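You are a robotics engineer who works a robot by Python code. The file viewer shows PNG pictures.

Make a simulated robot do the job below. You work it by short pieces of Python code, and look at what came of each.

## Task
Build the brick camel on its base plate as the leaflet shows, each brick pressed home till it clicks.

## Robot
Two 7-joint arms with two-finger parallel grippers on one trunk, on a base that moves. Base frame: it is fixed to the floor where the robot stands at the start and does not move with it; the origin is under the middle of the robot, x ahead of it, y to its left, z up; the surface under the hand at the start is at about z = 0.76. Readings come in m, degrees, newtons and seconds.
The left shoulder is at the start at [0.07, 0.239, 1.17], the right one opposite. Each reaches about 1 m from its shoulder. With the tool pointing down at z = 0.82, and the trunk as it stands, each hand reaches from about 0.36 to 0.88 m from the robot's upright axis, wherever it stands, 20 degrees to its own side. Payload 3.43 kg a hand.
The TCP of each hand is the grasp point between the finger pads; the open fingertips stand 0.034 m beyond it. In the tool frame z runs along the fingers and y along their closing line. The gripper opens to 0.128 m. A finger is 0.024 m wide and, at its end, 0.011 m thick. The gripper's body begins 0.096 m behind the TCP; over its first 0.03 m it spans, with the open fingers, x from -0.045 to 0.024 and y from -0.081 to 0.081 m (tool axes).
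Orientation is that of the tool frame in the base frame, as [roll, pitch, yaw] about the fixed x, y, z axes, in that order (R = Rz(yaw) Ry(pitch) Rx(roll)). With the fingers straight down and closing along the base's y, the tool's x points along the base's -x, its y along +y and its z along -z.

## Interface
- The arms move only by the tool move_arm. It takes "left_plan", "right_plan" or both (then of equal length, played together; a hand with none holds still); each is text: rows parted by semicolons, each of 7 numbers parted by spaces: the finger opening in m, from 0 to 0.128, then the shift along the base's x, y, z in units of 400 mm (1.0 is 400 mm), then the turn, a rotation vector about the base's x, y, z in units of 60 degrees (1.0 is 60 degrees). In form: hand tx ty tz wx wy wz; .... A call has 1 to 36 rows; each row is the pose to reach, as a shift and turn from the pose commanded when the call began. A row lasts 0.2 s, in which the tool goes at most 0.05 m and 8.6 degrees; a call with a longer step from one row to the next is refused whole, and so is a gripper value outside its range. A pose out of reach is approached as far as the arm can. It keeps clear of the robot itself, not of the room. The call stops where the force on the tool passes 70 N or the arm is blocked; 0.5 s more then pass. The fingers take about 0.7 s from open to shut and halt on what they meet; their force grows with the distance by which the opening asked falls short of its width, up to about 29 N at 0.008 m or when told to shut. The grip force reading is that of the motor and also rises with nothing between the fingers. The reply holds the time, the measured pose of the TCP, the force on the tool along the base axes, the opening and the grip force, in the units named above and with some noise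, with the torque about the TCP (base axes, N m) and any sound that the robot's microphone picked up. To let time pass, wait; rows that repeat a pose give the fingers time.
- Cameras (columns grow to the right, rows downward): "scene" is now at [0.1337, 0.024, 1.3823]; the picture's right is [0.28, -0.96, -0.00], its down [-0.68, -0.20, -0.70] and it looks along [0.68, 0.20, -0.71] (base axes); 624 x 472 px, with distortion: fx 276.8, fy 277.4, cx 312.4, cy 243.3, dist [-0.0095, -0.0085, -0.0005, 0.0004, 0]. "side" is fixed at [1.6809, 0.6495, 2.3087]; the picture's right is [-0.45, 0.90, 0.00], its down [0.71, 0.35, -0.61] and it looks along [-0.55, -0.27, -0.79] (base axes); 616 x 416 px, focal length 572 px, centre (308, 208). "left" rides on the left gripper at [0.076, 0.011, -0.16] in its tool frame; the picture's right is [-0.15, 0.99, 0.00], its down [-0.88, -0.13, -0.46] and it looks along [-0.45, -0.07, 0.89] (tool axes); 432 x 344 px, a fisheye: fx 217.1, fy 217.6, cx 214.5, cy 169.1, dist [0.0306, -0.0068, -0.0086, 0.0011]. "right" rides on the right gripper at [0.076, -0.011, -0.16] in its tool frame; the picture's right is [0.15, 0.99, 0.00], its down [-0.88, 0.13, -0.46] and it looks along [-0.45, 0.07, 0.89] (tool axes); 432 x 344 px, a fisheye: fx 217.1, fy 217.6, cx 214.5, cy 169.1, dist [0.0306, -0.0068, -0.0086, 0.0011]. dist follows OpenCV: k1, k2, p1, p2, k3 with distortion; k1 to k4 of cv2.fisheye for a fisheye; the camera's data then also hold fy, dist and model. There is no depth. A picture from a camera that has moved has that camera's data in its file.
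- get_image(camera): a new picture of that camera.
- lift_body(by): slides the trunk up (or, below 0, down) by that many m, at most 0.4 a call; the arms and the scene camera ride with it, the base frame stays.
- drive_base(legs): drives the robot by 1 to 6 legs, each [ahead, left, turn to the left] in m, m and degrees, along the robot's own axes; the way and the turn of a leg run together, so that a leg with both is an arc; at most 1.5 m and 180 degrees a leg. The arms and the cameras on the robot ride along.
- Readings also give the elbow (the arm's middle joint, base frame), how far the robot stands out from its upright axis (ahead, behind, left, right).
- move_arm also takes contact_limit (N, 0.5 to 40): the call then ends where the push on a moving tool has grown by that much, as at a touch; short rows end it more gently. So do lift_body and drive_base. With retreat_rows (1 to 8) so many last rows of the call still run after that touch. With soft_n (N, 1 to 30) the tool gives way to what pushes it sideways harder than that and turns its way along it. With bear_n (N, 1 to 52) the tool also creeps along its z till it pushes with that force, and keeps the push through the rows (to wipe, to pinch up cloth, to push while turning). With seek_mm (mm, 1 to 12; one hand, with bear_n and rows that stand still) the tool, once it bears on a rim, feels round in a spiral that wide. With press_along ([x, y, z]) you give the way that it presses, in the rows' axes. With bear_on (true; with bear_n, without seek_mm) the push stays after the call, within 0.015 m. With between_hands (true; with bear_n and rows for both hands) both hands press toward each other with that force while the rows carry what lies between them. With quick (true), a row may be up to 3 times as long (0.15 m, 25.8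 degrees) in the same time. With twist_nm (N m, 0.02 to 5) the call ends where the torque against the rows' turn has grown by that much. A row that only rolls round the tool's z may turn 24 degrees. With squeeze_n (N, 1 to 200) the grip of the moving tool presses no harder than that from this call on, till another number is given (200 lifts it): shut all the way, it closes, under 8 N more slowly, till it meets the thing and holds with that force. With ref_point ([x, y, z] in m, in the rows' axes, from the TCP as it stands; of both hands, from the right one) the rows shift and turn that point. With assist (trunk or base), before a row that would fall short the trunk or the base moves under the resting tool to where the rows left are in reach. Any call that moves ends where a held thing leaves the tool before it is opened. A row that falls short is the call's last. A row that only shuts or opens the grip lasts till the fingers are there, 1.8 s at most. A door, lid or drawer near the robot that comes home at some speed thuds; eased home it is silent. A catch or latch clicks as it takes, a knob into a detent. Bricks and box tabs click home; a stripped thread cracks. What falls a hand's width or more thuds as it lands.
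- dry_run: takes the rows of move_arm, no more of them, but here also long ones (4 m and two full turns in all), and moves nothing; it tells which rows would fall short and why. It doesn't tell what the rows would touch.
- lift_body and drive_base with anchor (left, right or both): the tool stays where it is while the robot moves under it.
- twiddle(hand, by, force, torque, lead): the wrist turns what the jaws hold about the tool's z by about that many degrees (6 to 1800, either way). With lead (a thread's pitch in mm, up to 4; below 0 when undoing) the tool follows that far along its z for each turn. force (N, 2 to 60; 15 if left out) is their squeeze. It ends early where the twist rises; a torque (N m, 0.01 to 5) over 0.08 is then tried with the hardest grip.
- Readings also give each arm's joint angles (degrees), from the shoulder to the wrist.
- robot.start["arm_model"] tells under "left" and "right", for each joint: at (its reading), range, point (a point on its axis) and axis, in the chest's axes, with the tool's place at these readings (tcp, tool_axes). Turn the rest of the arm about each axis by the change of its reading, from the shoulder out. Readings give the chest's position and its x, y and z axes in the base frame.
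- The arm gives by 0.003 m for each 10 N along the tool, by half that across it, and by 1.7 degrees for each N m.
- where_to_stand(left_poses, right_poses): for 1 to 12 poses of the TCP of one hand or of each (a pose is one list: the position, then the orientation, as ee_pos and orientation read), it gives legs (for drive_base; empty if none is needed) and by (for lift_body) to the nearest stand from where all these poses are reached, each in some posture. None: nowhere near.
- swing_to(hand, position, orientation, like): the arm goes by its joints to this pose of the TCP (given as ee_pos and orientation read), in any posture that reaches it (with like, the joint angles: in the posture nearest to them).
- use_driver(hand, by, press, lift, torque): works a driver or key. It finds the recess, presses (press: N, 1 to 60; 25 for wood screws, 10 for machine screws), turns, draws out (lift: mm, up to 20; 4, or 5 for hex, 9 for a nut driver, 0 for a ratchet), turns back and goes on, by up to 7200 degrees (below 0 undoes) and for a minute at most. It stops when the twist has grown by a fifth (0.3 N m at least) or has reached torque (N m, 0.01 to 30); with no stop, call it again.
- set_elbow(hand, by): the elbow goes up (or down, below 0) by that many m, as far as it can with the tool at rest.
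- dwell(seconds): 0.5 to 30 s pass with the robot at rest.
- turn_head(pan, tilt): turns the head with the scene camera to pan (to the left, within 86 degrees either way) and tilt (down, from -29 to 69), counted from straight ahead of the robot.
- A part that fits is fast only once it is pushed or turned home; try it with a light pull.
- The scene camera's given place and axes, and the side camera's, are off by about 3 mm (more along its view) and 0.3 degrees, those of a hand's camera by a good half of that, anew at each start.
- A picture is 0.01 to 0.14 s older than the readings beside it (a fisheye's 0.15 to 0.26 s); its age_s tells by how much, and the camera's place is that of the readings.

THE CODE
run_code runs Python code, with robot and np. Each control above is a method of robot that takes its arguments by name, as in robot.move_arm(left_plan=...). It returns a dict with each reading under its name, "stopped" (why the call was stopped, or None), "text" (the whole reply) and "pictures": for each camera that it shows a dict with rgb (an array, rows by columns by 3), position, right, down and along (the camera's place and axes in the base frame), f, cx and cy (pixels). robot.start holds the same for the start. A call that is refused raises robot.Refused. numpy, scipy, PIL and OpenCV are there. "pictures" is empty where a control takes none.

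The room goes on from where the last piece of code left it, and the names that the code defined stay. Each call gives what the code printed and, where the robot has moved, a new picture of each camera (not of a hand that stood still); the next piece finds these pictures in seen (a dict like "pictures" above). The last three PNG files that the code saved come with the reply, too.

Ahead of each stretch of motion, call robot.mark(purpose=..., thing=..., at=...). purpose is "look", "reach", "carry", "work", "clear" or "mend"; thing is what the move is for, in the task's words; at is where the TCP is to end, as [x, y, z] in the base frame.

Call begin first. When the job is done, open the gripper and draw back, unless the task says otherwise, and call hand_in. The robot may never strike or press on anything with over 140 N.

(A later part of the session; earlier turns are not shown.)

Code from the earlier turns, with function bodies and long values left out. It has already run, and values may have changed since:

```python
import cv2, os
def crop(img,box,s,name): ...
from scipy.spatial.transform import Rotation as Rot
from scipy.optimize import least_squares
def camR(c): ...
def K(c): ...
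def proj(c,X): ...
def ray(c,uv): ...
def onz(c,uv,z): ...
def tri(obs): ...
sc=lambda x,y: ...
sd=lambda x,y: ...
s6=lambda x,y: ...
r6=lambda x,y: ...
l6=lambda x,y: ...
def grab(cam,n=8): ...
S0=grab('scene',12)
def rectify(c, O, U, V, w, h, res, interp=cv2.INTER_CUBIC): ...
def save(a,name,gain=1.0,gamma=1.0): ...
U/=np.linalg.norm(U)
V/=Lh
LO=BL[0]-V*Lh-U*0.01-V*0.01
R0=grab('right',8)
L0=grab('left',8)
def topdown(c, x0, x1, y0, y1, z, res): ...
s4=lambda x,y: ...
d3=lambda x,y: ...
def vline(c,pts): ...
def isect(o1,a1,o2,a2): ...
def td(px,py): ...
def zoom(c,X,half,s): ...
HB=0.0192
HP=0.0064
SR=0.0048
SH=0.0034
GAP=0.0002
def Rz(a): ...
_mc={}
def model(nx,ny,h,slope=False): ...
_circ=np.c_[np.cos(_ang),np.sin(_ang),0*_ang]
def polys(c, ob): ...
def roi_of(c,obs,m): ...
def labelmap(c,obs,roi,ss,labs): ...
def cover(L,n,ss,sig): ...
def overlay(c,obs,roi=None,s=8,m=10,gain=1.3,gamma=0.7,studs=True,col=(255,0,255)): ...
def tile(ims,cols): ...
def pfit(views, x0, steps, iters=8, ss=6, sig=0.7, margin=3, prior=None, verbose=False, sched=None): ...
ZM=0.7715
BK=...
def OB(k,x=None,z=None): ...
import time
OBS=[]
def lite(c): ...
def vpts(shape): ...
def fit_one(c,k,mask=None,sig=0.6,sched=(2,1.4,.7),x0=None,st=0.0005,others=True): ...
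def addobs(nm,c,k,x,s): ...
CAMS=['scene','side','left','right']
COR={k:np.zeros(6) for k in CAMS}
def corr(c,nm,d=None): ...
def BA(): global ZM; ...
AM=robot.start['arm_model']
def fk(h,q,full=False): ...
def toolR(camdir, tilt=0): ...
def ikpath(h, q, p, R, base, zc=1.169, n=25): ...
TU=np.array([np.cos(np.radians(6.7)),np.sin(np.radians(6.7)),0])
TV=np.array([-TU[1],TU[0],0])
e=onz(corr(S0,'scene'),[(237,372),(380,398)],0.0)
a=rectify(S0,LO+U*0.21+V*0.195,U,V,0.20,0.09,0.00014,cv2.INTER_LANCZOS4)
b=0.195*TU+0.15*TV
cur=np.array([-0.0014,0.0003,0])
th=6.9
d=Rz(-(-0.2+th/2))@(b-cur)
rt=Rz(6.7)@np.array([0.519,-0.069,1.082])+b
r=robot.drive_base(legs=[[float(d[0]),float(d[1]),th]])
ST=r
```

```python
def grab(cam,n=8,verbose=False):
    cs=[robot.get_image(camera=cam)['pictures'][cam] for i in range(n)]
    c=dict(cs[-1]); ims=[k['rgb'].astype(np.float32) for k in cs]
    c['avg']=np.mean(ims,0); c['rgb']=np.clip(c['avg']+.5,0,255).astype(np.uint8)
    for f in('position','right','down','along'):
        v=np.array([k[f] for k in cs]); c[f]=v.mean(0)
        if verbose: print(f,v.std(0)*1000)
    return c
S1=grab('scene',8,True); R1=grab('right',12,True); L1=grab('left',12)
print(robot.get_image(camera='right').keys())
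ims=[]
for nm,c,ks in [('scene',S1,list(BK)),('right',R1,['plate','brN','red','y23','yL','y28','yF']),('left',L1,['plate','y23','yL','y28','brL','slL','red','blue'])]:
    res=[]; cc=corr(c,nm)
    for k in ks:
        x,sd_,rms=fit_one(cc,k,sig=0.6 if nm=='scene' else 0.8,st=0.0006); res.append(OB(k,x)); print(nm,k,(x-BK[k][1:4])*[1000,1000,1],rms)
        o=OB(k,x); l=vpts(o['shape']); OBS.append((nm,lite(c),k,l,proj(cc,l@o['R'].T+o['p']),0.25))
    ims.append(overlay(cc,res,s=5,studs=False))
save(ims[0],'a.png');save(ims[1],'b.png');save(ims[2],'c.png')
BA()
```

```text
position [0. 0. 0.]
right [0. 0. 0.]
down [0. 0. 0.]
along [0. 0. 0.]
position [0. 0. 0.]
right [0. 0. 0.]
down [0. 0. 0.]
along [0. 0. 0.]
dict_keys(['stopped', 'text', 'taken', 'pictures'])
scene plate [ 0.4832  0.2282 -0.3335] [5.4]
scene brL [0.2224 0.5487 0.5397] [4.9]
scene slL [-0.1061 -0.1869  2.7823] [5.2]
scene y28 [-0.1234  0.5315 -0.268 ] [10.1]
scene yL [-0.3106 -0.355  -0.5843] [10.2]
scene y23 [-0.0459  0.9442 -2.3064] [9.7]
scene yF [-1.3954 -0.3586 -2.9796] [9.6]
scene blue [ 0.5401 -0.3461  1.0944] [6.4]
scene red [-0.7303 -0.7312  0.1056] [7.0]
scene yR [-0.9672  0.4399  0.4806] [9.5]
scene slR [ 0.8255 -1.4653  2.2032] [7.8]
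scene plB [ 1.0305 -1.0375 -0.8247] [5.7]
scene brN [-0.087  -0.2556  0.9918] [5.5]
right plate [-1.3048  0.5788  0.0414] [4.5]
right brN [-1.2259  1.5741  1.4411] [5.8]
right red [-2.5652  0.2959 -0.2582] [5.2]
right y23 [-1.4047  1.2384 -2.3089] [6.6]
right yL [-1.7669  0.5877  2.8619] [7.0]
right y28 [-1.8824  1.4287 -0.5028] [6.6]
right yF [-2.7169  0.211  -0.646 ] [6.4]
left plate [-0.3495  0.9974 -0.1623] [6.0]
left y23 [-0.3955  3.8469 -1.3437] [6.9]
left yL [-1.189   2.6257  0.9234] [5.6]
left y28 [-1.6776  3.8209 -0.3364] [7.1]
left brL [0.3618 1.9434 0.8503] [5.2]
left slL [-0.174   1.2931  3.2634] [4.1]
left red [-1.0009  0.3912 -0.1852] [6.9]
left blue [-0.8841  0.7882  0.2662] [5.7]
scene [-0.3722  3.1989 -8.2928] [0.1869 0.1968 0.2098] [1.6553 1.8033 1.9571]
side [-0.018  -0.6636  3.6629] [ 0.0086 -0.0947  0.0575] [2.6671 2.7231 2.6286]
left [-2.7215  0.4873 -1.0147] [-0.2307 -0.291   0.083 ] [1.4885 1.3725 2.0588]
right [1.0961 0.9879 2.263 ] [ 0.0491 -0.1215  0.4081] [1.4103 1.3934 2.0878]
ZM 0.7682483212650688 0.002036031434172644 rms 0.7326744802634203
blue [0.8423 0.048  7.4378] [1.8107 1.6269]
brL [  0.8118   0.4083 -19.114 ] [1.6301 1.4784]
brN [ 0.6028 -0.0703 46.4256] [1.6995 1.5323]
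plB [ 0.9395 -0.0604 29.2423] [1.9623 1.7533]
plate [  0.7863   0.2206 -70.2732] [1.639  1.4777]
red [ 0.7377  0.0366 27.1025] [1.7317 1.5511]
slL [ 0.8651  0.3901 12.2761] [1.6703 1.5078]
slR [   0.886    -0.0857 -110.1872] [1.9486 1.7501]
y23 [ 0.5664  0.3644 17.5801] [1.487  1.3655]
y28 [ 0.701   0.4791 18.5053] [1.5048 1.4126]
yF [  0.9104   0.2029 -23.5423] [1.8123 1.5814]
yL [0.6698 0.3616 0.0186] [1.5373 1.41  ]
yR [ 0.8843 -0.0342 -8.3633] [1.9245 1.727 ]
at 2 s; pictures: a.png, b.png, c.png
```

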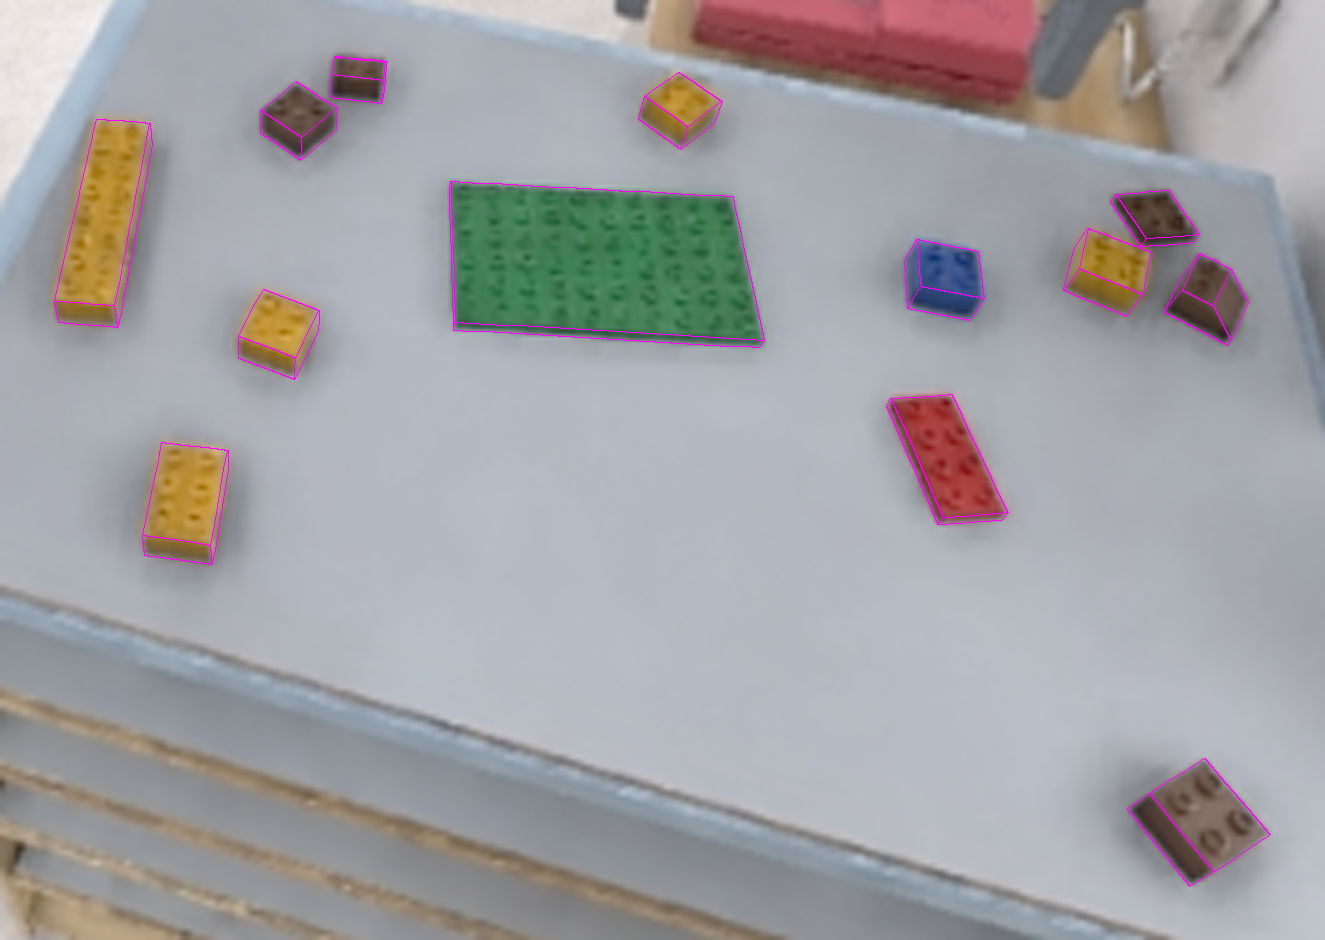

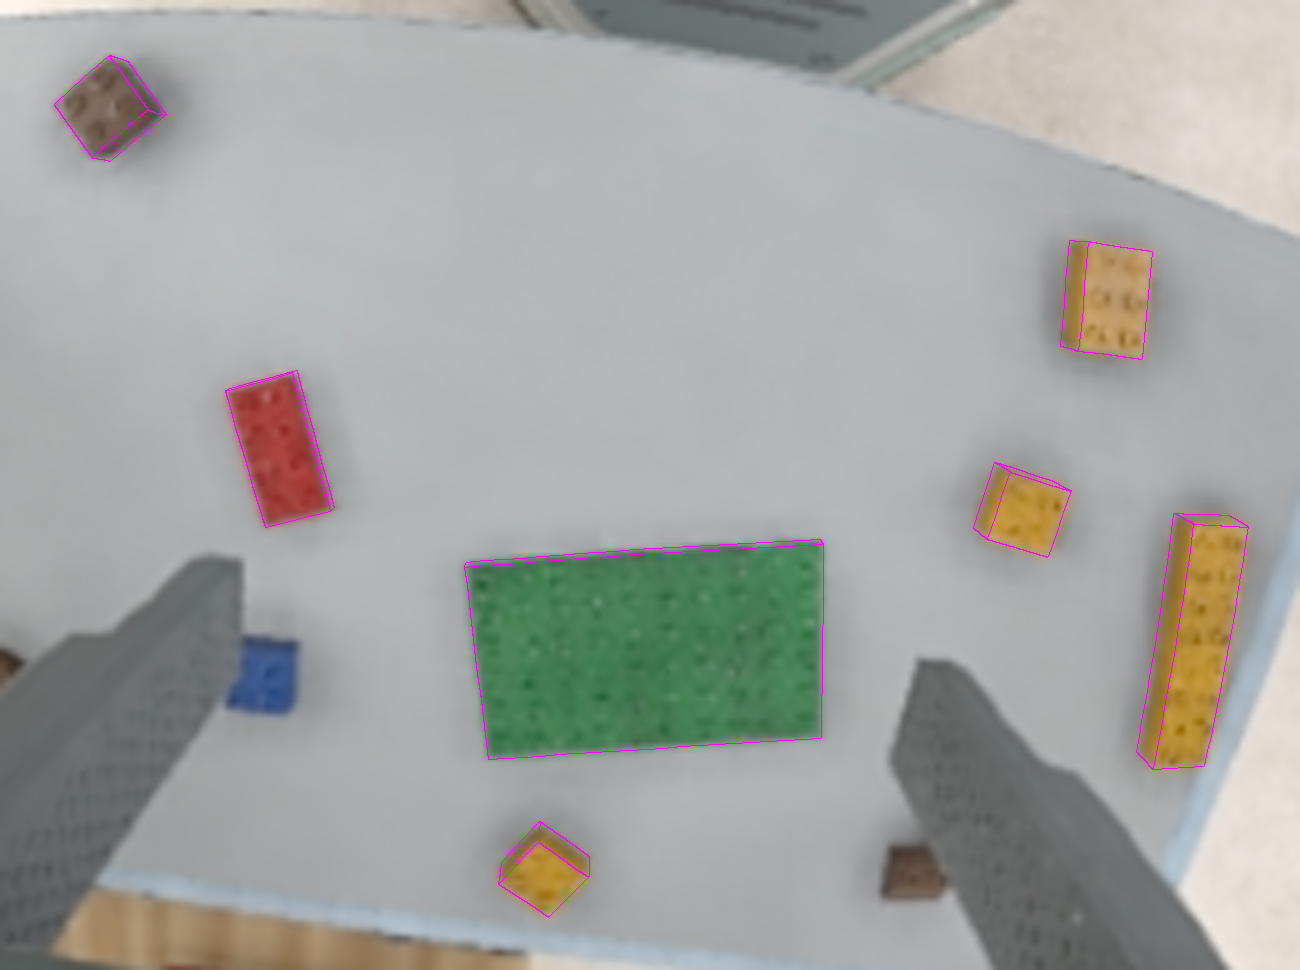

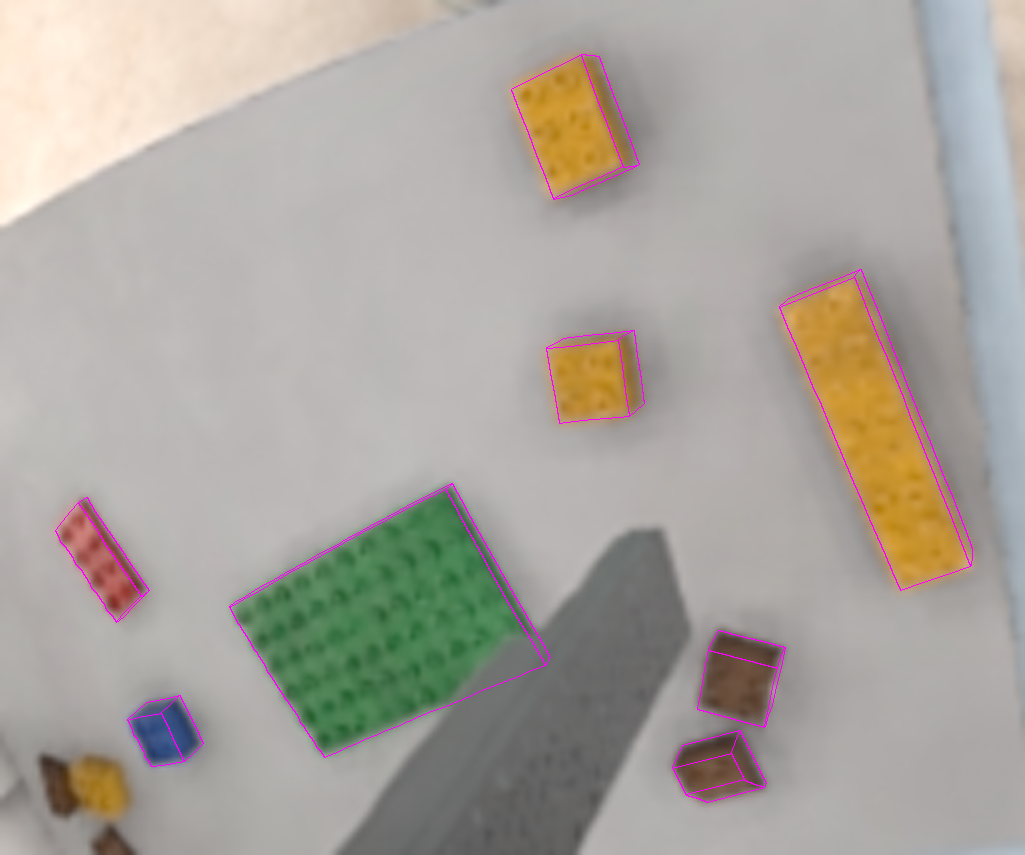

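```python
from scipy.interpolate import PchipInterpolator
def meas(h,r=None):
    r=r or ST; return np.array(r[h+'_ee_pos'],float),Rot.from_euler('xyz',r[h+'_orientation'],degrees=True).as_matrix()
CMD={h:list(meas(h))+[0.128] for h in('left','right')}
def ypr(R):  # camera heading, tilt toward camera side, side lean
    return Rot.from_matrix(R@np.diag([1.,-1,-1])).as_euler('ZYX',degrees=True)
def fromypr(a): return Rot.from_euler('ZYX',a,degrees=True).as_matrix()@np.diag([1.,-1,-1])
def unwrap(h,a):
    lo={'left':120,'right':-60}[h]; a=np.array(a,float); a[0]=(a[0]-lo)%360+lo; return a
def path(h,wps,vmax=0.04,wmax=7.5,smooth=0.02,acc=0.014):
    # wps: list of (pos, ypr or None, opening or None); rounded polyline, eased; returns list of (p,R,opening)
    p0,R0_,g0=CMD[h]; Q=[np.r_[p0,unwrap(h,ypr(R0_)),g0]]
    for p,a,g in wps: Q.append(np.r_[p,Q[-1][3:6] if a is None else unwrap(h,a),Q[-1][6] if g is None else g])
    Q=np.array(Q); sc_=np.r_[1,1,1,[vmax/wmax]*3,0]
    seg=np.maximum(np.linalg.norm(np.diff(Q[:,:3],axis=0),axis=1),np.linalg.norm(np.diff(Q[:,3:6],axis=0),axis=1)*vmax/wmax)+1e-6
    s=np.r_[0,np.cumsum(seg)]; N=max(20,int(s[-1]/0.001)); t=np.linspace(0,s[-1],N); D=np.array([np.interp(t,s,Q[:,i]) for i in range(7)]).T
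    k=min(int(smooth/(t[1]-t[0])),N-2)
    if k>0 and len(Q)>2:
        E=np.vstack([2*D[0]-D[k:0:-1],D,2*D[-1]-D[-2:-k-2:-1]]); w=np.hanning(2*k+3)[1:-1]; w/=w.sum()
        D=np.array([np.convolve(E[:,i],w,'valid') for i in range(7)]).T
    seg=np.maximum(np.linalg.norm(np.diff(D[:,:3],axis=0),axis=1),np.linalg.norm(np.diff(D[:,3:6],axis=0),axis=1)*vmax/wmax)+1e-9
    s=np.r_[0,np.cumsum(seg)]; n=1
    while True:
        v=np.minimum(vmax,np.minimum(acc*(np.arange(n)+1),acc*0.7*(n-np.arange(n))))
        if v.sum()>=s[-1]: break
        n+=1
    u=np.cumsum(v)/v.sum()*s[-1]; D=np.array([np.interp(u,s,D[:,i]) for i in range(7)]).T
    return [(d[:3],fromypr(d[3:6]),float(np.clip(d[6],0,0.128))) for d in D]
def rows(h,pl):
    p0,R0_,_=CMD[h]
    return '; '.join('%.4f %.5f %.5f %.5f %.5f %.5f %.5f'%(g,*((p-p0)/0.4),*(np.degrees(Rot.from_matrix(R@R0_.T).as_rotvec())/60)) for p,R,g in pl)
def pack(pls):
    n=max(len(v) for v in pls.values()); return {h:v+[v[-1]]*(n-len(v)) for h,v in pls.items()}
def hold(h,n,g=None): return [(CMD[h][0].copy(),CMD[h][1].copy(),CMD[h][2] if g is None else g)]*n
def show(r,hs):
    for h in hs:
        p,R=meas(h,r); e=np.array(r[h+'_elbow'])
        print(h,'p',p,'ypr',unwrap(h,ypr(R)).round(2),'err mm',((p-CMD[h][0])*1000).round(1),'F',r[h+'_contact_force'],'T',r[h+'_wrist_torque'],'open',r[h+'_opening'],'grip',r[h+'_finger_force'],'\n   q',r[h+'_joint angles'],'elbow uvz',np.array([e@TU,e@TV,e[2]]).round(3))
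    known=('clock','left_','right_','trunk','robot x','stands','chest','head')
    print('t',r['clock'],'stopped',r['stopped'],'chest z',r['chest position'][2],[l for l in r['text'].split('\n') if not l.startswith(known)])
def go(pls,**kw):
    global ST
    pls=pack(pls); r=robot.move_arm(**{h+'_plan':rows(h,v) for h,v in pls.items()},**kw); ST=r
    for h,v in pls.items(): CMD[h]=[v[-1][0].copy(),v[-1][1].copy(),v[-1][2]]
    show(r,pls); return r
def dry(pls):
    pls=pack(pls); r=robot.dry_run(**{h+'_plan':rows(h,v) for h,v in pls.items()}); print({h:len(v) for h,v in pls.items()},r['text'])
def mark(p,t,at): robot.mark(purpose=p,thing=t,at=[round(float(v),4) for v in at])
for k,a in dict(brL=-18.6,slL=14.8,y23=15.7,yF=-25.3,yL=0.8,brN=47.6,blue=8.0,slR=-108.7,plB=28.6,red=26.9,y28=18.2,yR=-8).items(): BK[k][3]=a
def xy(k,z): return np.array([BK[k][1],BK[k][2],z])
ZH=0.847
pl={'left':path('left',[(xy('brL',0.90)+[-0.015,0.012,0],(163,0,0),0.055),(xy('brL',ZH),(161.4,0,0),0.05)]),
    'right':path('right',[(xy('brN',0.90)+[0.01,0.025,0],(141,0,0),0.055),(xy('brN',ZH),(137.6,0,0),0.05)])}
dry(pl)
for h in pl:
    for p,R,g in pl[h]: print(h,p,unwrap(h,ypr(R)).round(1),round(g,3))
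```

```text
{'left': 12, 'right': 12} every row is in reach
left [0.6659 0.5238 1.0354] [185.5  -0.1   0. ] 0.124
left [0.682  0.511  1.0187] [182.7  -0.1   0. ] 0.115
left [0.7051 0.4928 0.9949] [178.8  -0.1   0. ] 0.103
left [0.7281 0.4746 0.971 ] [174.8  -0.    0. ] 0.091
left [0.7512 0.4563 0.9472] [170.8  -0.    0. ] 0.079
left [0.7743 0.4381 0.9233] [166.9  -0.    0. ] 0.067
left [0.796  0.4209 0.8987] [163.2  -0.    0. ] 0.056
left [0.8044 0.4142 0.8732] [162.2   0.    0. ] 0.052
left [0.8093 0.4102 0.8557] [161.7   0.    0. ] 0.051
left [0.8118 0.4083 0.847 ] [161.4   0.    0. ] 0.05
right [0.6919 0.1544 1.0738] [184.8  -0.1   0.2] 0.125
right [0.6846 0.1359 1.0577] [180.7  -0.1   0.2] 0.118
right [0.6741 0.1094 1.0346] [174.9  -0.1   0.1] 0.109
right [0.6636 0.0829 1.0116] [169.1  -0.1   0.1] 0.1
right [0.6531 0.0564 0.9885] [163.3  -0.    0.1] 0.091
right [0.6426 0.0299 0.9654] [157.5  -0.    0.1] 0.081
right [0.6321 0.0034 0.9424] [151.7  -0.    0. ] 0.072
right [ 0.6216 -0.0231  0.9193] [145.9  -0.    0. ] 0.063
right [ 0.612  -0.0473  0.8949] [140.8  -0.    0. ] 0.055
right [ 0.6074 -0.059   0.871 ] [139.1   0.    0. ] 0.052
right [ 0.6044 -0.0665  0.855 ] [138.1   0.    0. ] 0.051
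right [ 0.6028 -0.0703  0.847 ] [137.6   0.    0. ] 0.05
at 2 s; pictures: scene, side
```

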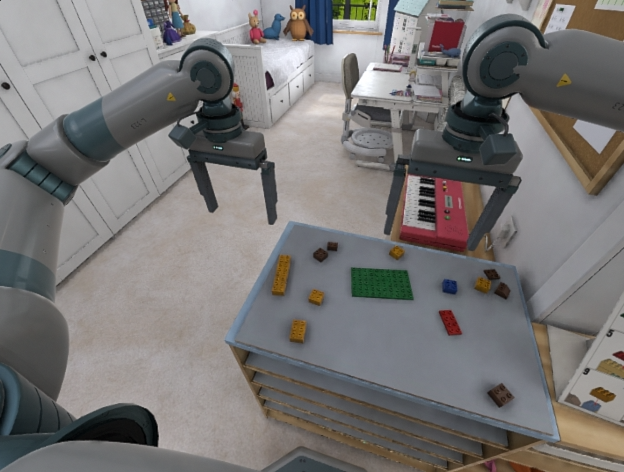

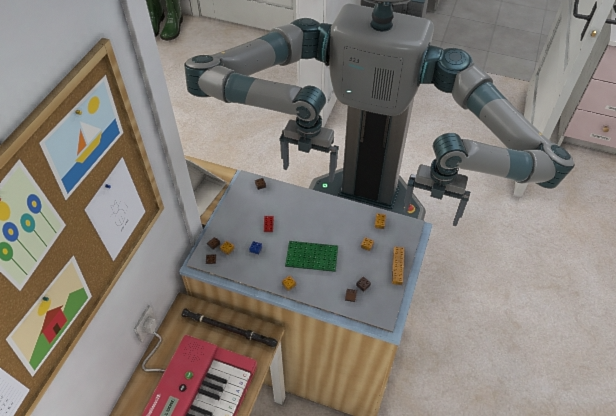

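```python
mark('reach','brown 2x2 bricks (the feet)',xy('brL',ZH))
r=go(pl)
```

```text
left p [0.8114 0.4068 0.8461] ypr [161.4   0.   -0.2] err mm [-0.4 -1.5 -0.9] F [-0.4, -0.6, -0.1] T [-0.02, -0.02, -0.03] open 0.0499 grip 0.0 
   q [78.9, 29.9, -85.3, 88.3, -99.9, 88.7, -147.3] elbow uvz [0.643 0.58  1.096]
right p [ 0.6042 -0.0703  0.8462] ypr [137.6   0.   -0.2] err mm [ 1.4 -0.  -0.8] F [0.7, -0.8, -0.7] T [-0.01, 0.0, -0.01] open 0.0508 grip 0.1 
   q [82.9, 63.8, -99.2, 139.5, -104.3, 82.3, -53.9] elbow uvz [ 0.481 -0.459  1.138]
t 6.3 stopped None chest z 1.1697 ["left joints allow a turn about the tool's z of: [20.0, -330.0]", "right joints allow a turn about the tool's z of: [230.0, -120.0]"]
at 6 s; pictures: scene, right, left, side
```

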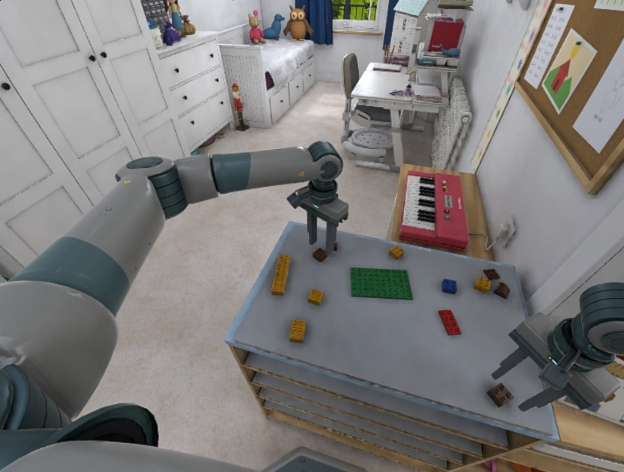

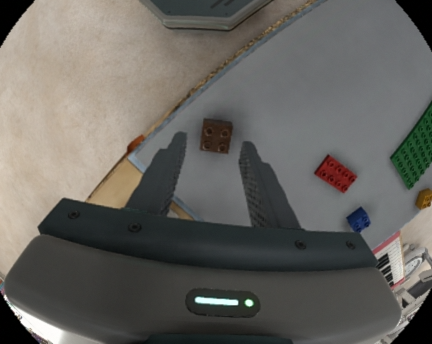

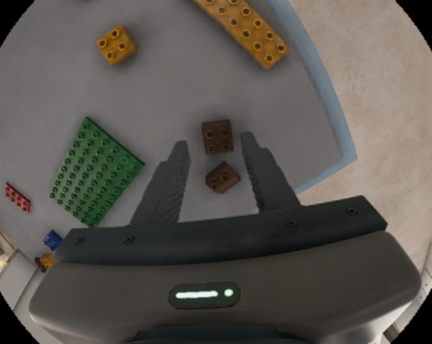

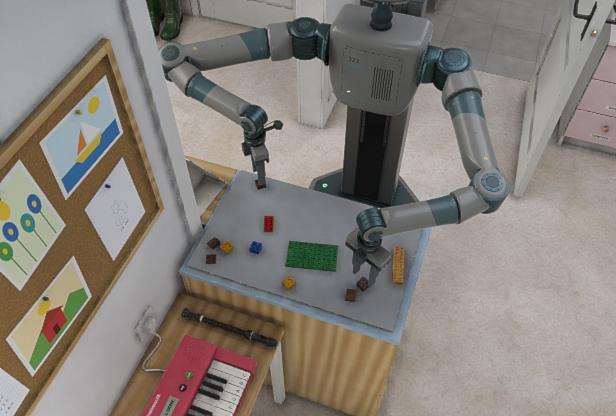

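```python
L2=grab('left',12); R2=grab('right',12)
for h,c in(('left',L2),('right',R2)):
    p,R=meas(h); print(h,(c['position']-p)@R,camR(c)@R)
cl=corr(L2,'left'); cr=corr(R2,'right')
a=tile([overlay(cl,[],roi=(165,105,275,205),s=7,gain=1.7),overlay(cl,[OB('brL'),OB('slL')],roi=(165,105,275,205),s=7,gain=1.7),overlay(cr,[],roi=(165,105,275,205),s=7,gain=1.7),overlay(cr,[OB('brN')],roi=(165,105,275,205),s=7,gain=1.7)],2); save(a,'a.png')
a=tile([overlay(cl,[],roi=(40,10,160,235),s=6,gain=1.7),overlay(cl,[OB('plate'),OB('yL')],roi=(40,10,160,235),s=6,gain=1.7)],2); save(a,'b.png')
```

```text
left [ 0.075   0.0107 -0.1608] [[-0.1452  0.9894  0.    ]
 [-0.8798 -0.1291 -0.4575]
 [-0.4526 -0.0665  0.8892]]
right [ 0.0771 -0.0133 -0.1615] [[ 0.145   0.9894  0.0012]
 [-0.8799  0.1295 -0.4572]
 [-0.4525  0.0652  0.8894]]
at 6 s; pictures: a.png, b.png
```

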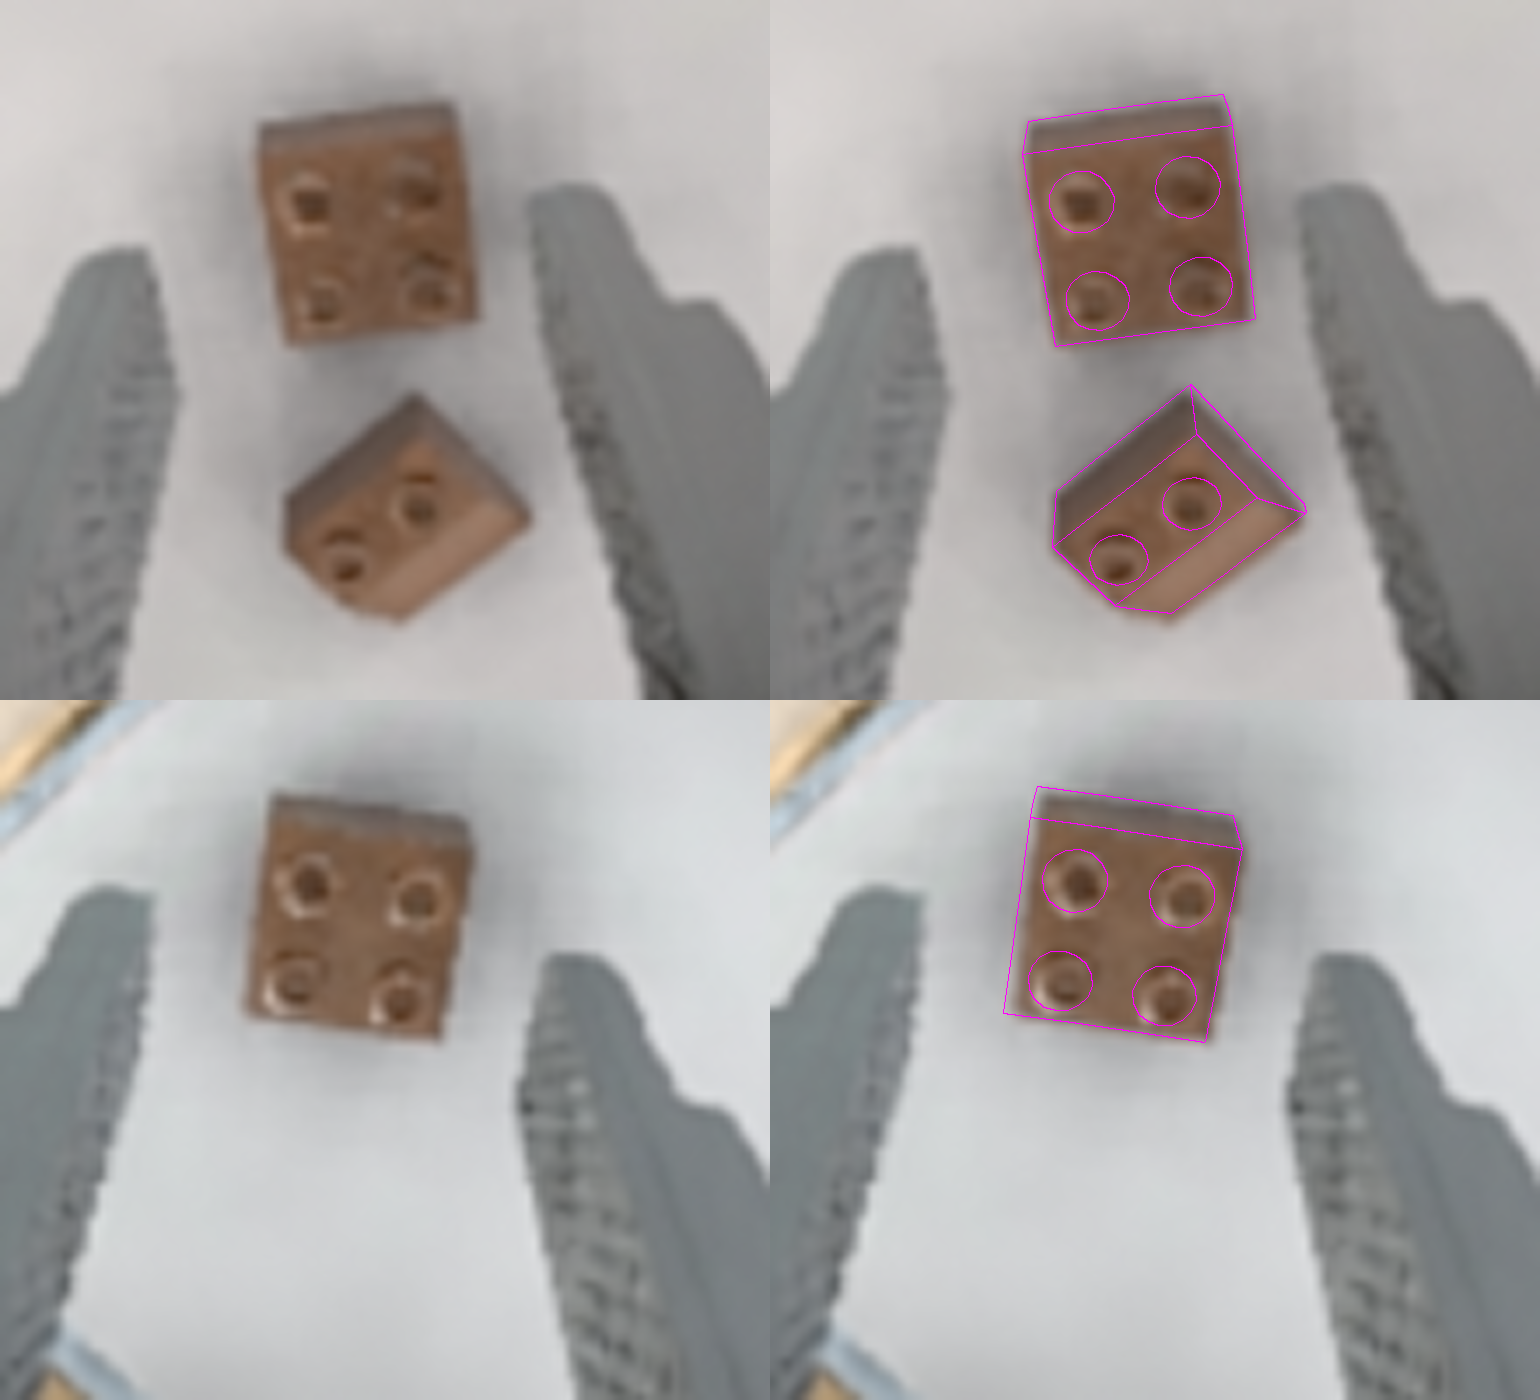

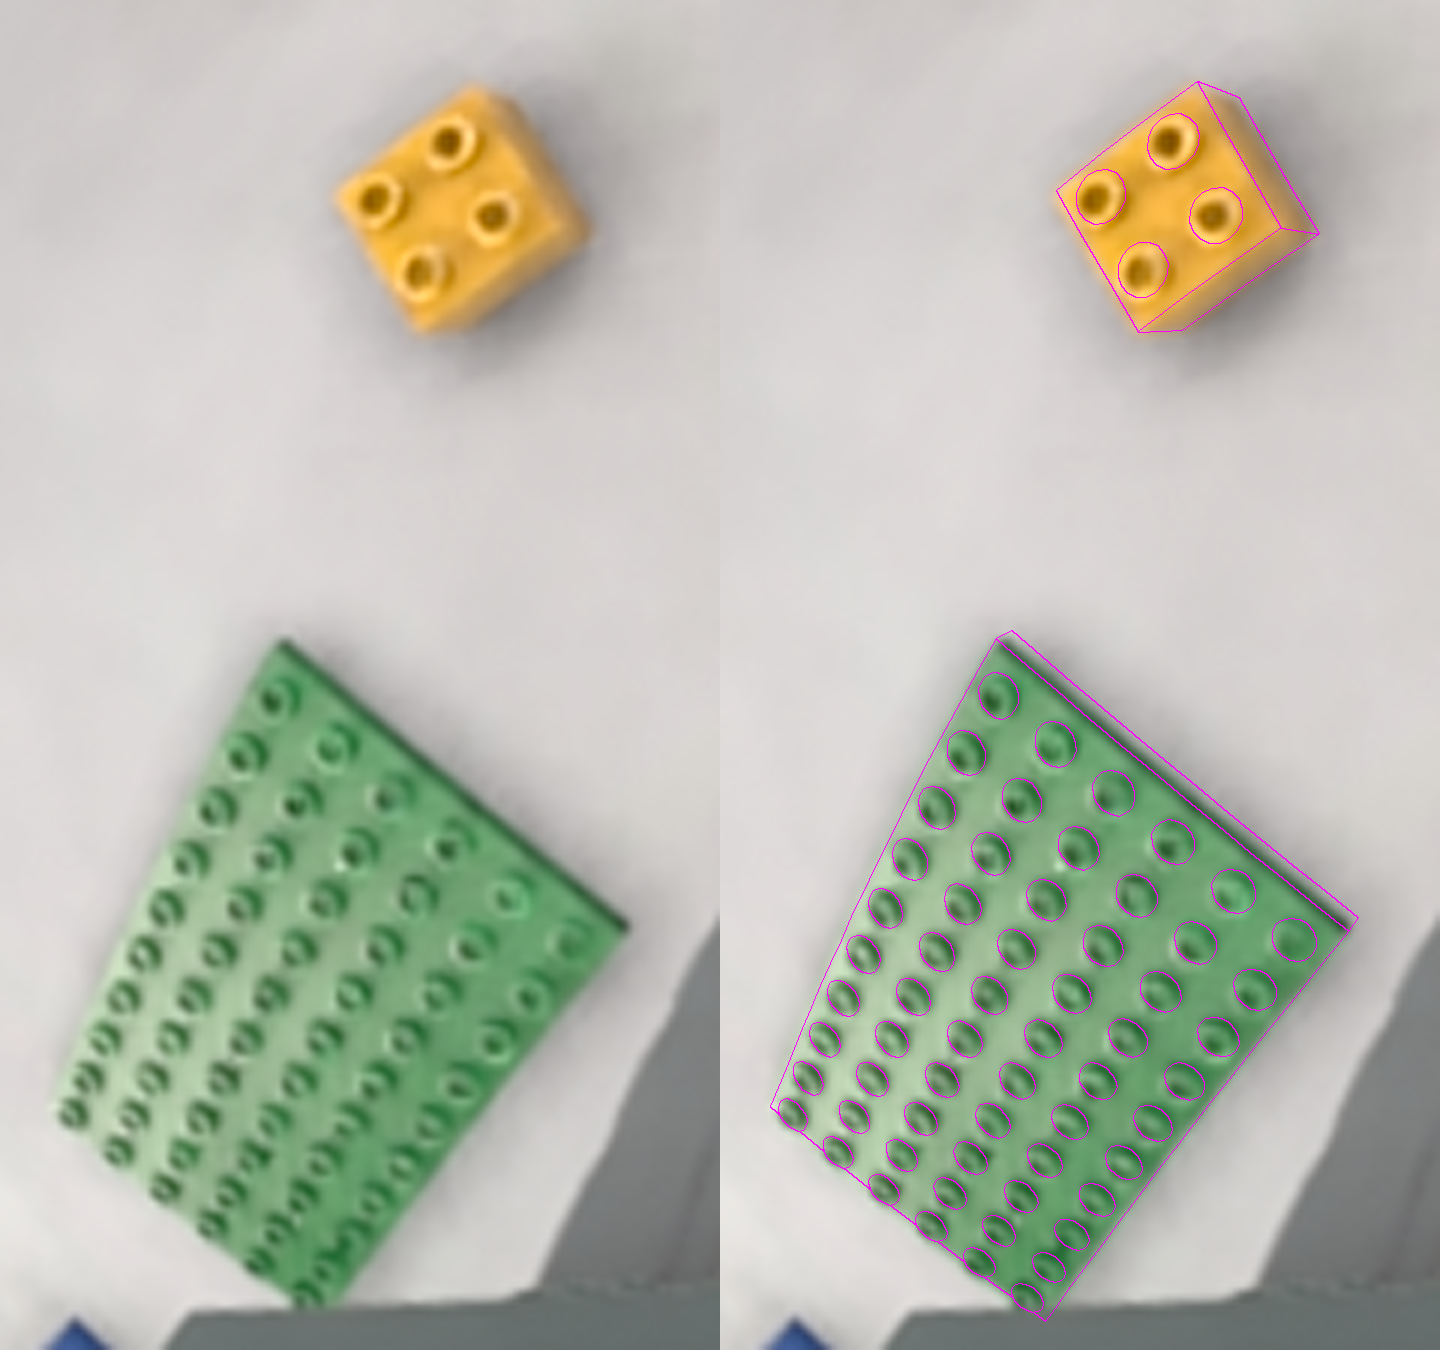

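```python
MOUNT={'left':(np.array([0.076,0.011,-0.16]),np.array([[-0.1452,0.9894,0],[-0.8798,-0.1291,-0.4575],[-0.4526,-0.0665,0.8892]])),
       'right':(np.array([0.076,-0.011,-0.16]),np.array([[0.1452,0.9894,0],[-0.8798,0.1291,-0.4575],[-0.4526,0.0665,0.8892]]))}
def tcp_of(h,c):
    t,M=MOUNT[h]; R=camR(c).T@M; u,s,vt=np.linalg.svd(R); R=u@vt; return c['position']-R@t,R
for h,c in(('left',L2),('right',R2)):
    p,R=tcp_of(h,c); print(h,(p-CMD[h][0])*1000,ypr(R),ypr(CMD[h][1]))
for h,c in(('left',L0),('right',R0)):
    p,R=tcp_of(h,c); print(h,p,meas(h,robot.start)[0],ypr(R))
RI=0.003
def polys(c,ob):
    F,st=model(*ob['shape']); R=ob['R']; p=ob['p']; cam=(c['position']-p)@R; out=[]
    for nm,v,n in F:
        if (cam-v[0])@n>0: out.append((nm,v))
    order=np.argsort(-np.linalg.norm(st-cam,axis=1)); dz=np.array([0,0,SH]); cr=_circ*SR
    for s in st[order]:
        vis=((_circ[:-1]+_circ[1:])@(cam-s))>0
        for i in np.nonzero(vis)[0]:
            out.append(('s%d'%(i//4),np.array([s+cr[i],s+cr[i+1],s+cr[i+1]+dz,s+cr[i]+dz])))
        out.append(('st',s+cr[:-1]+dz)); out.append(('hole',s+_circ[:-1]*RI+dz))
    allv=np.vstack([v for _,v in out]); uv=proj(c,allv@R.T+p); res=[];k=0
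    for nm,v in out: res.append((ob['name']+':'+nm,uv[k:k+len(v)])); k+=len(v)
    return res
YC=np.array([[.299,.587,.114],[-.169,-.331,.5],[.5,-.419,-.081]],np.float32)
def pfit(views,x0,steps,iters=10,ss=6,sig=0.65,sigc=1.2,margin=3,prior=None,verbose=False,sched=None):
    x=np.array(x0,float); steps=np.array(steps,float); n=len(x)
    for it in range(iters):
        extra=(sched[it] if sched and it<len(sched) else 0); sgs=[np.hypot(sig,extra),np.hypot(sigc,extra)]; mg=int(margin+2*extra)
        JJ=np.zeros((n,n)); Jr=np.zeros(n); rms=[]
        for fn,mask,focus in views:
            c,obs=fn(x); fo=[o for o in obs if focus is None or o['name'] in focus]; roi=roi_of(c,fo,mg+3); xa,ya,xb,yb=roi
            if xb-xa<4 or yb-ya<4: continue
            src=c.get('avg',c['rgb'].astype(np.float32))@YC.T
            if extra: src=cv2.GaussianBlur(src,(0,0),extra)
            I=src[ya:yb,xa:xb]; labs={}; L=labelmap(c,obs,roi,ss,labs); nl=len(labs)+1
            A0=cover(L,nl,ss,0.05); fid=[v for k,v in labs.items() if focus is None or k.split(':')[0] in focus]
            w0=cv2.dilate((A0[...,fid].sum(2)>0.3).astype(np.uint8),cv2.getStructuringElement(cv2.MORPH_ELLIPSE,(2*mg+1,2*mg+1))).astype(bool)
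            if mask is not None: w0&=mask[ya:yb,xa:xb]
            yy,xx=np.nonzero(w0)
            if len(yy)<20: continue
            gx=(xx-xx.mean())/(xx.std()+1); gy=(yy-yy.mean())/(yy.std()+1)
            area=A0[w0].sum(0); big=[v for v in range(nl) if area[v]>120]; huge=[v for v in range(nl) if area[v]>1000 or (v==0 and area[v]>200)]
            def design(A,sg):
                B=cv2.GaussianBlur(A,(0,0),sg,borderType=cv2.BORDER_REPLICATE).reshape(A.shape)[yy,xx]
                return np.hstack([B]+[B[:,big]*g[:,None] for g in(gx,gy)]+[B[:,huge]*g[:,None] for g in(gx*gx,gx*gy,gy*gy)])
            As=[]
            for i in range(n):
                d=np.zeros(n); d[i]=steps[i]; pr=[]
                for sgn in(1,-1):
                    c2,o2=fn(x+sgn*d); l2=dict(labs); L2=labelmap(c2,o2,roi,ss,l2); L2[L2>=nl]=0; pr.append(cover(L2,nl,ss,0.05))
                As.append((pr[0]-pr[1])/2)
            for sg,ch,floor in((sgs[0],[0],2.5),(sgs[1],[1,2],1.5)):
                B=design(A0,sg).astype(float); y=I[yy,xx][:,ch]; w=np.ones(len(y))
                for k in range(3):
                    Bw=B*w[:,None]; G=np.linalg.inv(Bw.T@B+3e-2*np.eye(B.shape[1])); col=G@(Bw.T@y); r=y-B@col
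                    e=np.linalg.norm(r,axis=1); sc_=max(floor,1.5*np.median(e)); w=1/(1+(e/(2.5*sc_))**2)
                J=[]
                for A in As:
                    j=design(A,sg)@col; J.append(j-B@(G@(Bw.T@j)))
                J=np.array(J); W=w/sc_**2/(1 if ch==[0] else 3)
                JJ+=np.einsum('ipc,jpc,p->ij',J,J,W); Jr+=np.einsum('ipc,pc,p->i',J,r,W); rms.append(round(float(np.sqrt(np.mean(e**2))),2))
        if prior is not None:
            pw=(steps/np.array(prior))**2; JJ+=np.diag(pw); Jr+=pw*(np.array(x0)-x)/steps
        dx=np.linalg.solve(JJ+1e-3*np.eye(n),Jr); dx=np.clip(dx*1.1,-4-4*extra,4+4*extra); x=x+dx*steps
        if verbose: print(it,x,rms)
        if not extra and np.abs(dx).max()<0.08: break
    return x,np.sqrt(np.diag(np.linalg.inv(JJ+1e-3*np.eye(n))))*steps,rms
def handmask(h,c,g,dil=3):
    # True where neither fingers nor the gripper's body cover the picture
    p,R=tcp_of(h,c); cc=corr(c,h); M=np.zeros(c['rgb'].shape[:2],np.uint8)
    for s in(1,-1):
        for (xw,y1,z0,z1) in((0.012,0.011,-0.005,0.034),(0.013,0.02,-0.096,0.0)):
            pts=np.array([[x,s*(g/2+y),z] for x in(-xw,xw) for y in(0,y1) for z in np.linspace(z0,z1,4)])
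            cv2.fillConvexPoly(M,cv2.convexHull(np.round(proj(cc,pts@R.T+p)).astype(np.int32)),1)
    e=proj(cc,np.array([[0.024,y,-0.094] for y in np.linspace(-0.075,0.075,15)])@R.T+p)
    cv2.fillPoly(M,[np.round(np.vstack([e,[[432,300],[432,344],[0,344],[0,300]]])).astype(np.int32)],1)
    yy,xx=np.mgrid[:344,:432]; M[np.hypot(xx-214.5,yy-169.1)>235]=1
    return cv2.dilate(M,np.ones((2*dil+1,2*dil+1),np.uint8))==0
mL=handmask('left',L2,0.05); mR=handmask('right',R2,0.05)
save(tile([L2['avg']*(0.6+0.4*mL[...,None]),R2['avg']*(0.6+0.4*mR[...,None])],2),'a.png',1.6)
t=time.time()
for sg,sgc in((0.5,1.0),(0.65,1.3),(0.8,1.6)):
  for c,m,k in((cl,mL,'yL'),(cr,mR,'brN')):
    print(sg,k,pfit([(lambda x:(c,[OB(k,x)]),m,[k])],BK[k][1:4],[3e-4,3e-4,.8],sig=sg,sigc=sgc,sched=[1]))
print(time.time()-t)
```

```text
left [ 0.3894 -2.0906 -0.1365] [161.3983   0.0007  -0.2   ] [161.4   0.    0. ]
right [-1.2036 -1.1661  0.712 ] [137.5858  -0.0092  -0.1245] [137.6   0.    0. ]
left [0.523  0.2959 1.0422] [0.5242 0.2969 1.0424] [-179.9757   -0.0505    0.0387]
right [ 0.5165 -0.0723  1.0803] [ 0.5179 -0.0705  1.082 ] [-179.9762   -0.1178    0.1158]
0.5 yL (array([0.6699, 0.3611, 1.7463]), array([0.    , 0.    , 0.0764]), [6.47, 2.27])
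0.5 brN (array([ 0.6039, -0.0697, 48.0506]), array([0.    , 0.    , 0.0706]), [5.04, 0.67])
0.65 yL (array([0.6699, 0.361 , 1.7729]), array([0.    , 0.    , 0.0809]), [6.11, 2.11])
0.65 brN (array([ 0.6039, -0.0697, 48.1974]), array([0.    , 0.    , 0.0762]), [4.88, 0.63])
0.8 yL (array([0.6698, 0.361 , 1.6613]), array([0.    , 0.    , 0.0957]), [6.05, 2.32])
0.8 brN (array([ 0.6039, -0.0698, 48.1635]), array([0.    , 0.    , 0.0881]), [4.93, 0.69])
1.2671775817871094
at 6 s; pictures: a.png
```

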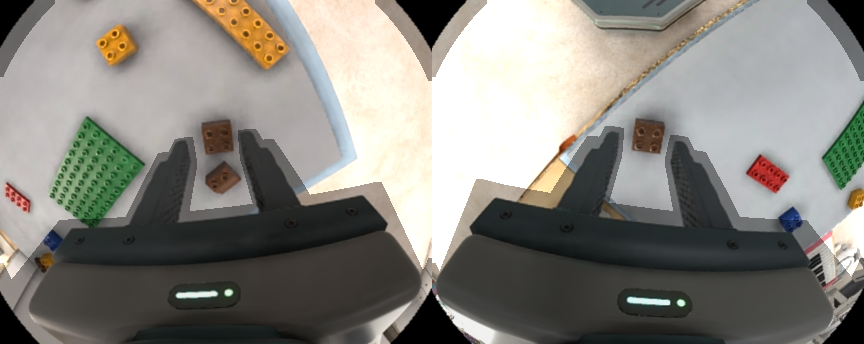

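```python
def setshape(v):
    global SH,SR,RI,GAP
    SH,SR,RI,GAP=v
sets=[(cl,mL,'yL'),(cl,mL,'brL'),(cr,mR,'brN'),(cr,mR,'red'),(cl,mL,'plate'),(cl,mL,'y28')]
def mk(i,c,k):
    def fn(x):
        setshape(x[:4]); o=OB(k,x[7+3*i:10+3*i]); s=list(o['shape']); s[2]={'red':x[5],'plate':x[6]}.get(k,x[4]); o['shape']=tuple(s); return c,[o]
    return fn
x0=np.r_[0.0040,0.0048,0.003,0.0002,HB,HP,0.004,np.concatenate([BK[k][1:4] for _,_,k in sets])]
t=time.time()
x,sd_,rms=pfit([(mk(i,c,k),m,[k]) for i,(c,m,k) in enumerate(sets)],x0,[5e-4,2e-4,2e-4,2e-4,6e-4,6e-4,6e-4]+[3e-4,3e-4,.5]*len(sets),iters=8,sched=[1])
print(x[:7]*1000,sd_[:7]*1000,rms,time.time()-t); print(x[7:].reshape(-1,3)); _mc.clear()
save(tile([overlay(c,mk(i,c,k)(x)[1],s=8 if k not in('plate','y28') else 5,m=6,gain=1.6) for i,(c,m,k) in enumerate(sets)],3),'a.png')
```

```text
[ 4.2648  4.5003  2.8814  0.4672 20.5558  6.234   6.3881] [0.0394 0.0133 0.0161 0.0115 0.0723 0.0658 0.0505] [6.07, 2.04, 3.45, 0.57, 4.69, 0.6, 4.88, 2.04, 6.78, 1.22, 6.02, 2.59] 21.63399910926819
[[  0.6705   0.3617   1.585 ]
 [  0.8121   0.4081 -18.9796]
 [  0.6035  -0.0695  48.2404]
 [  0.7399   0.0383  27.3799]
 [  0.787    0.2195 -70.3707]
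 [  0.7018   0.4798  18.644 ]]
at 6 s; pictures: a.png
```

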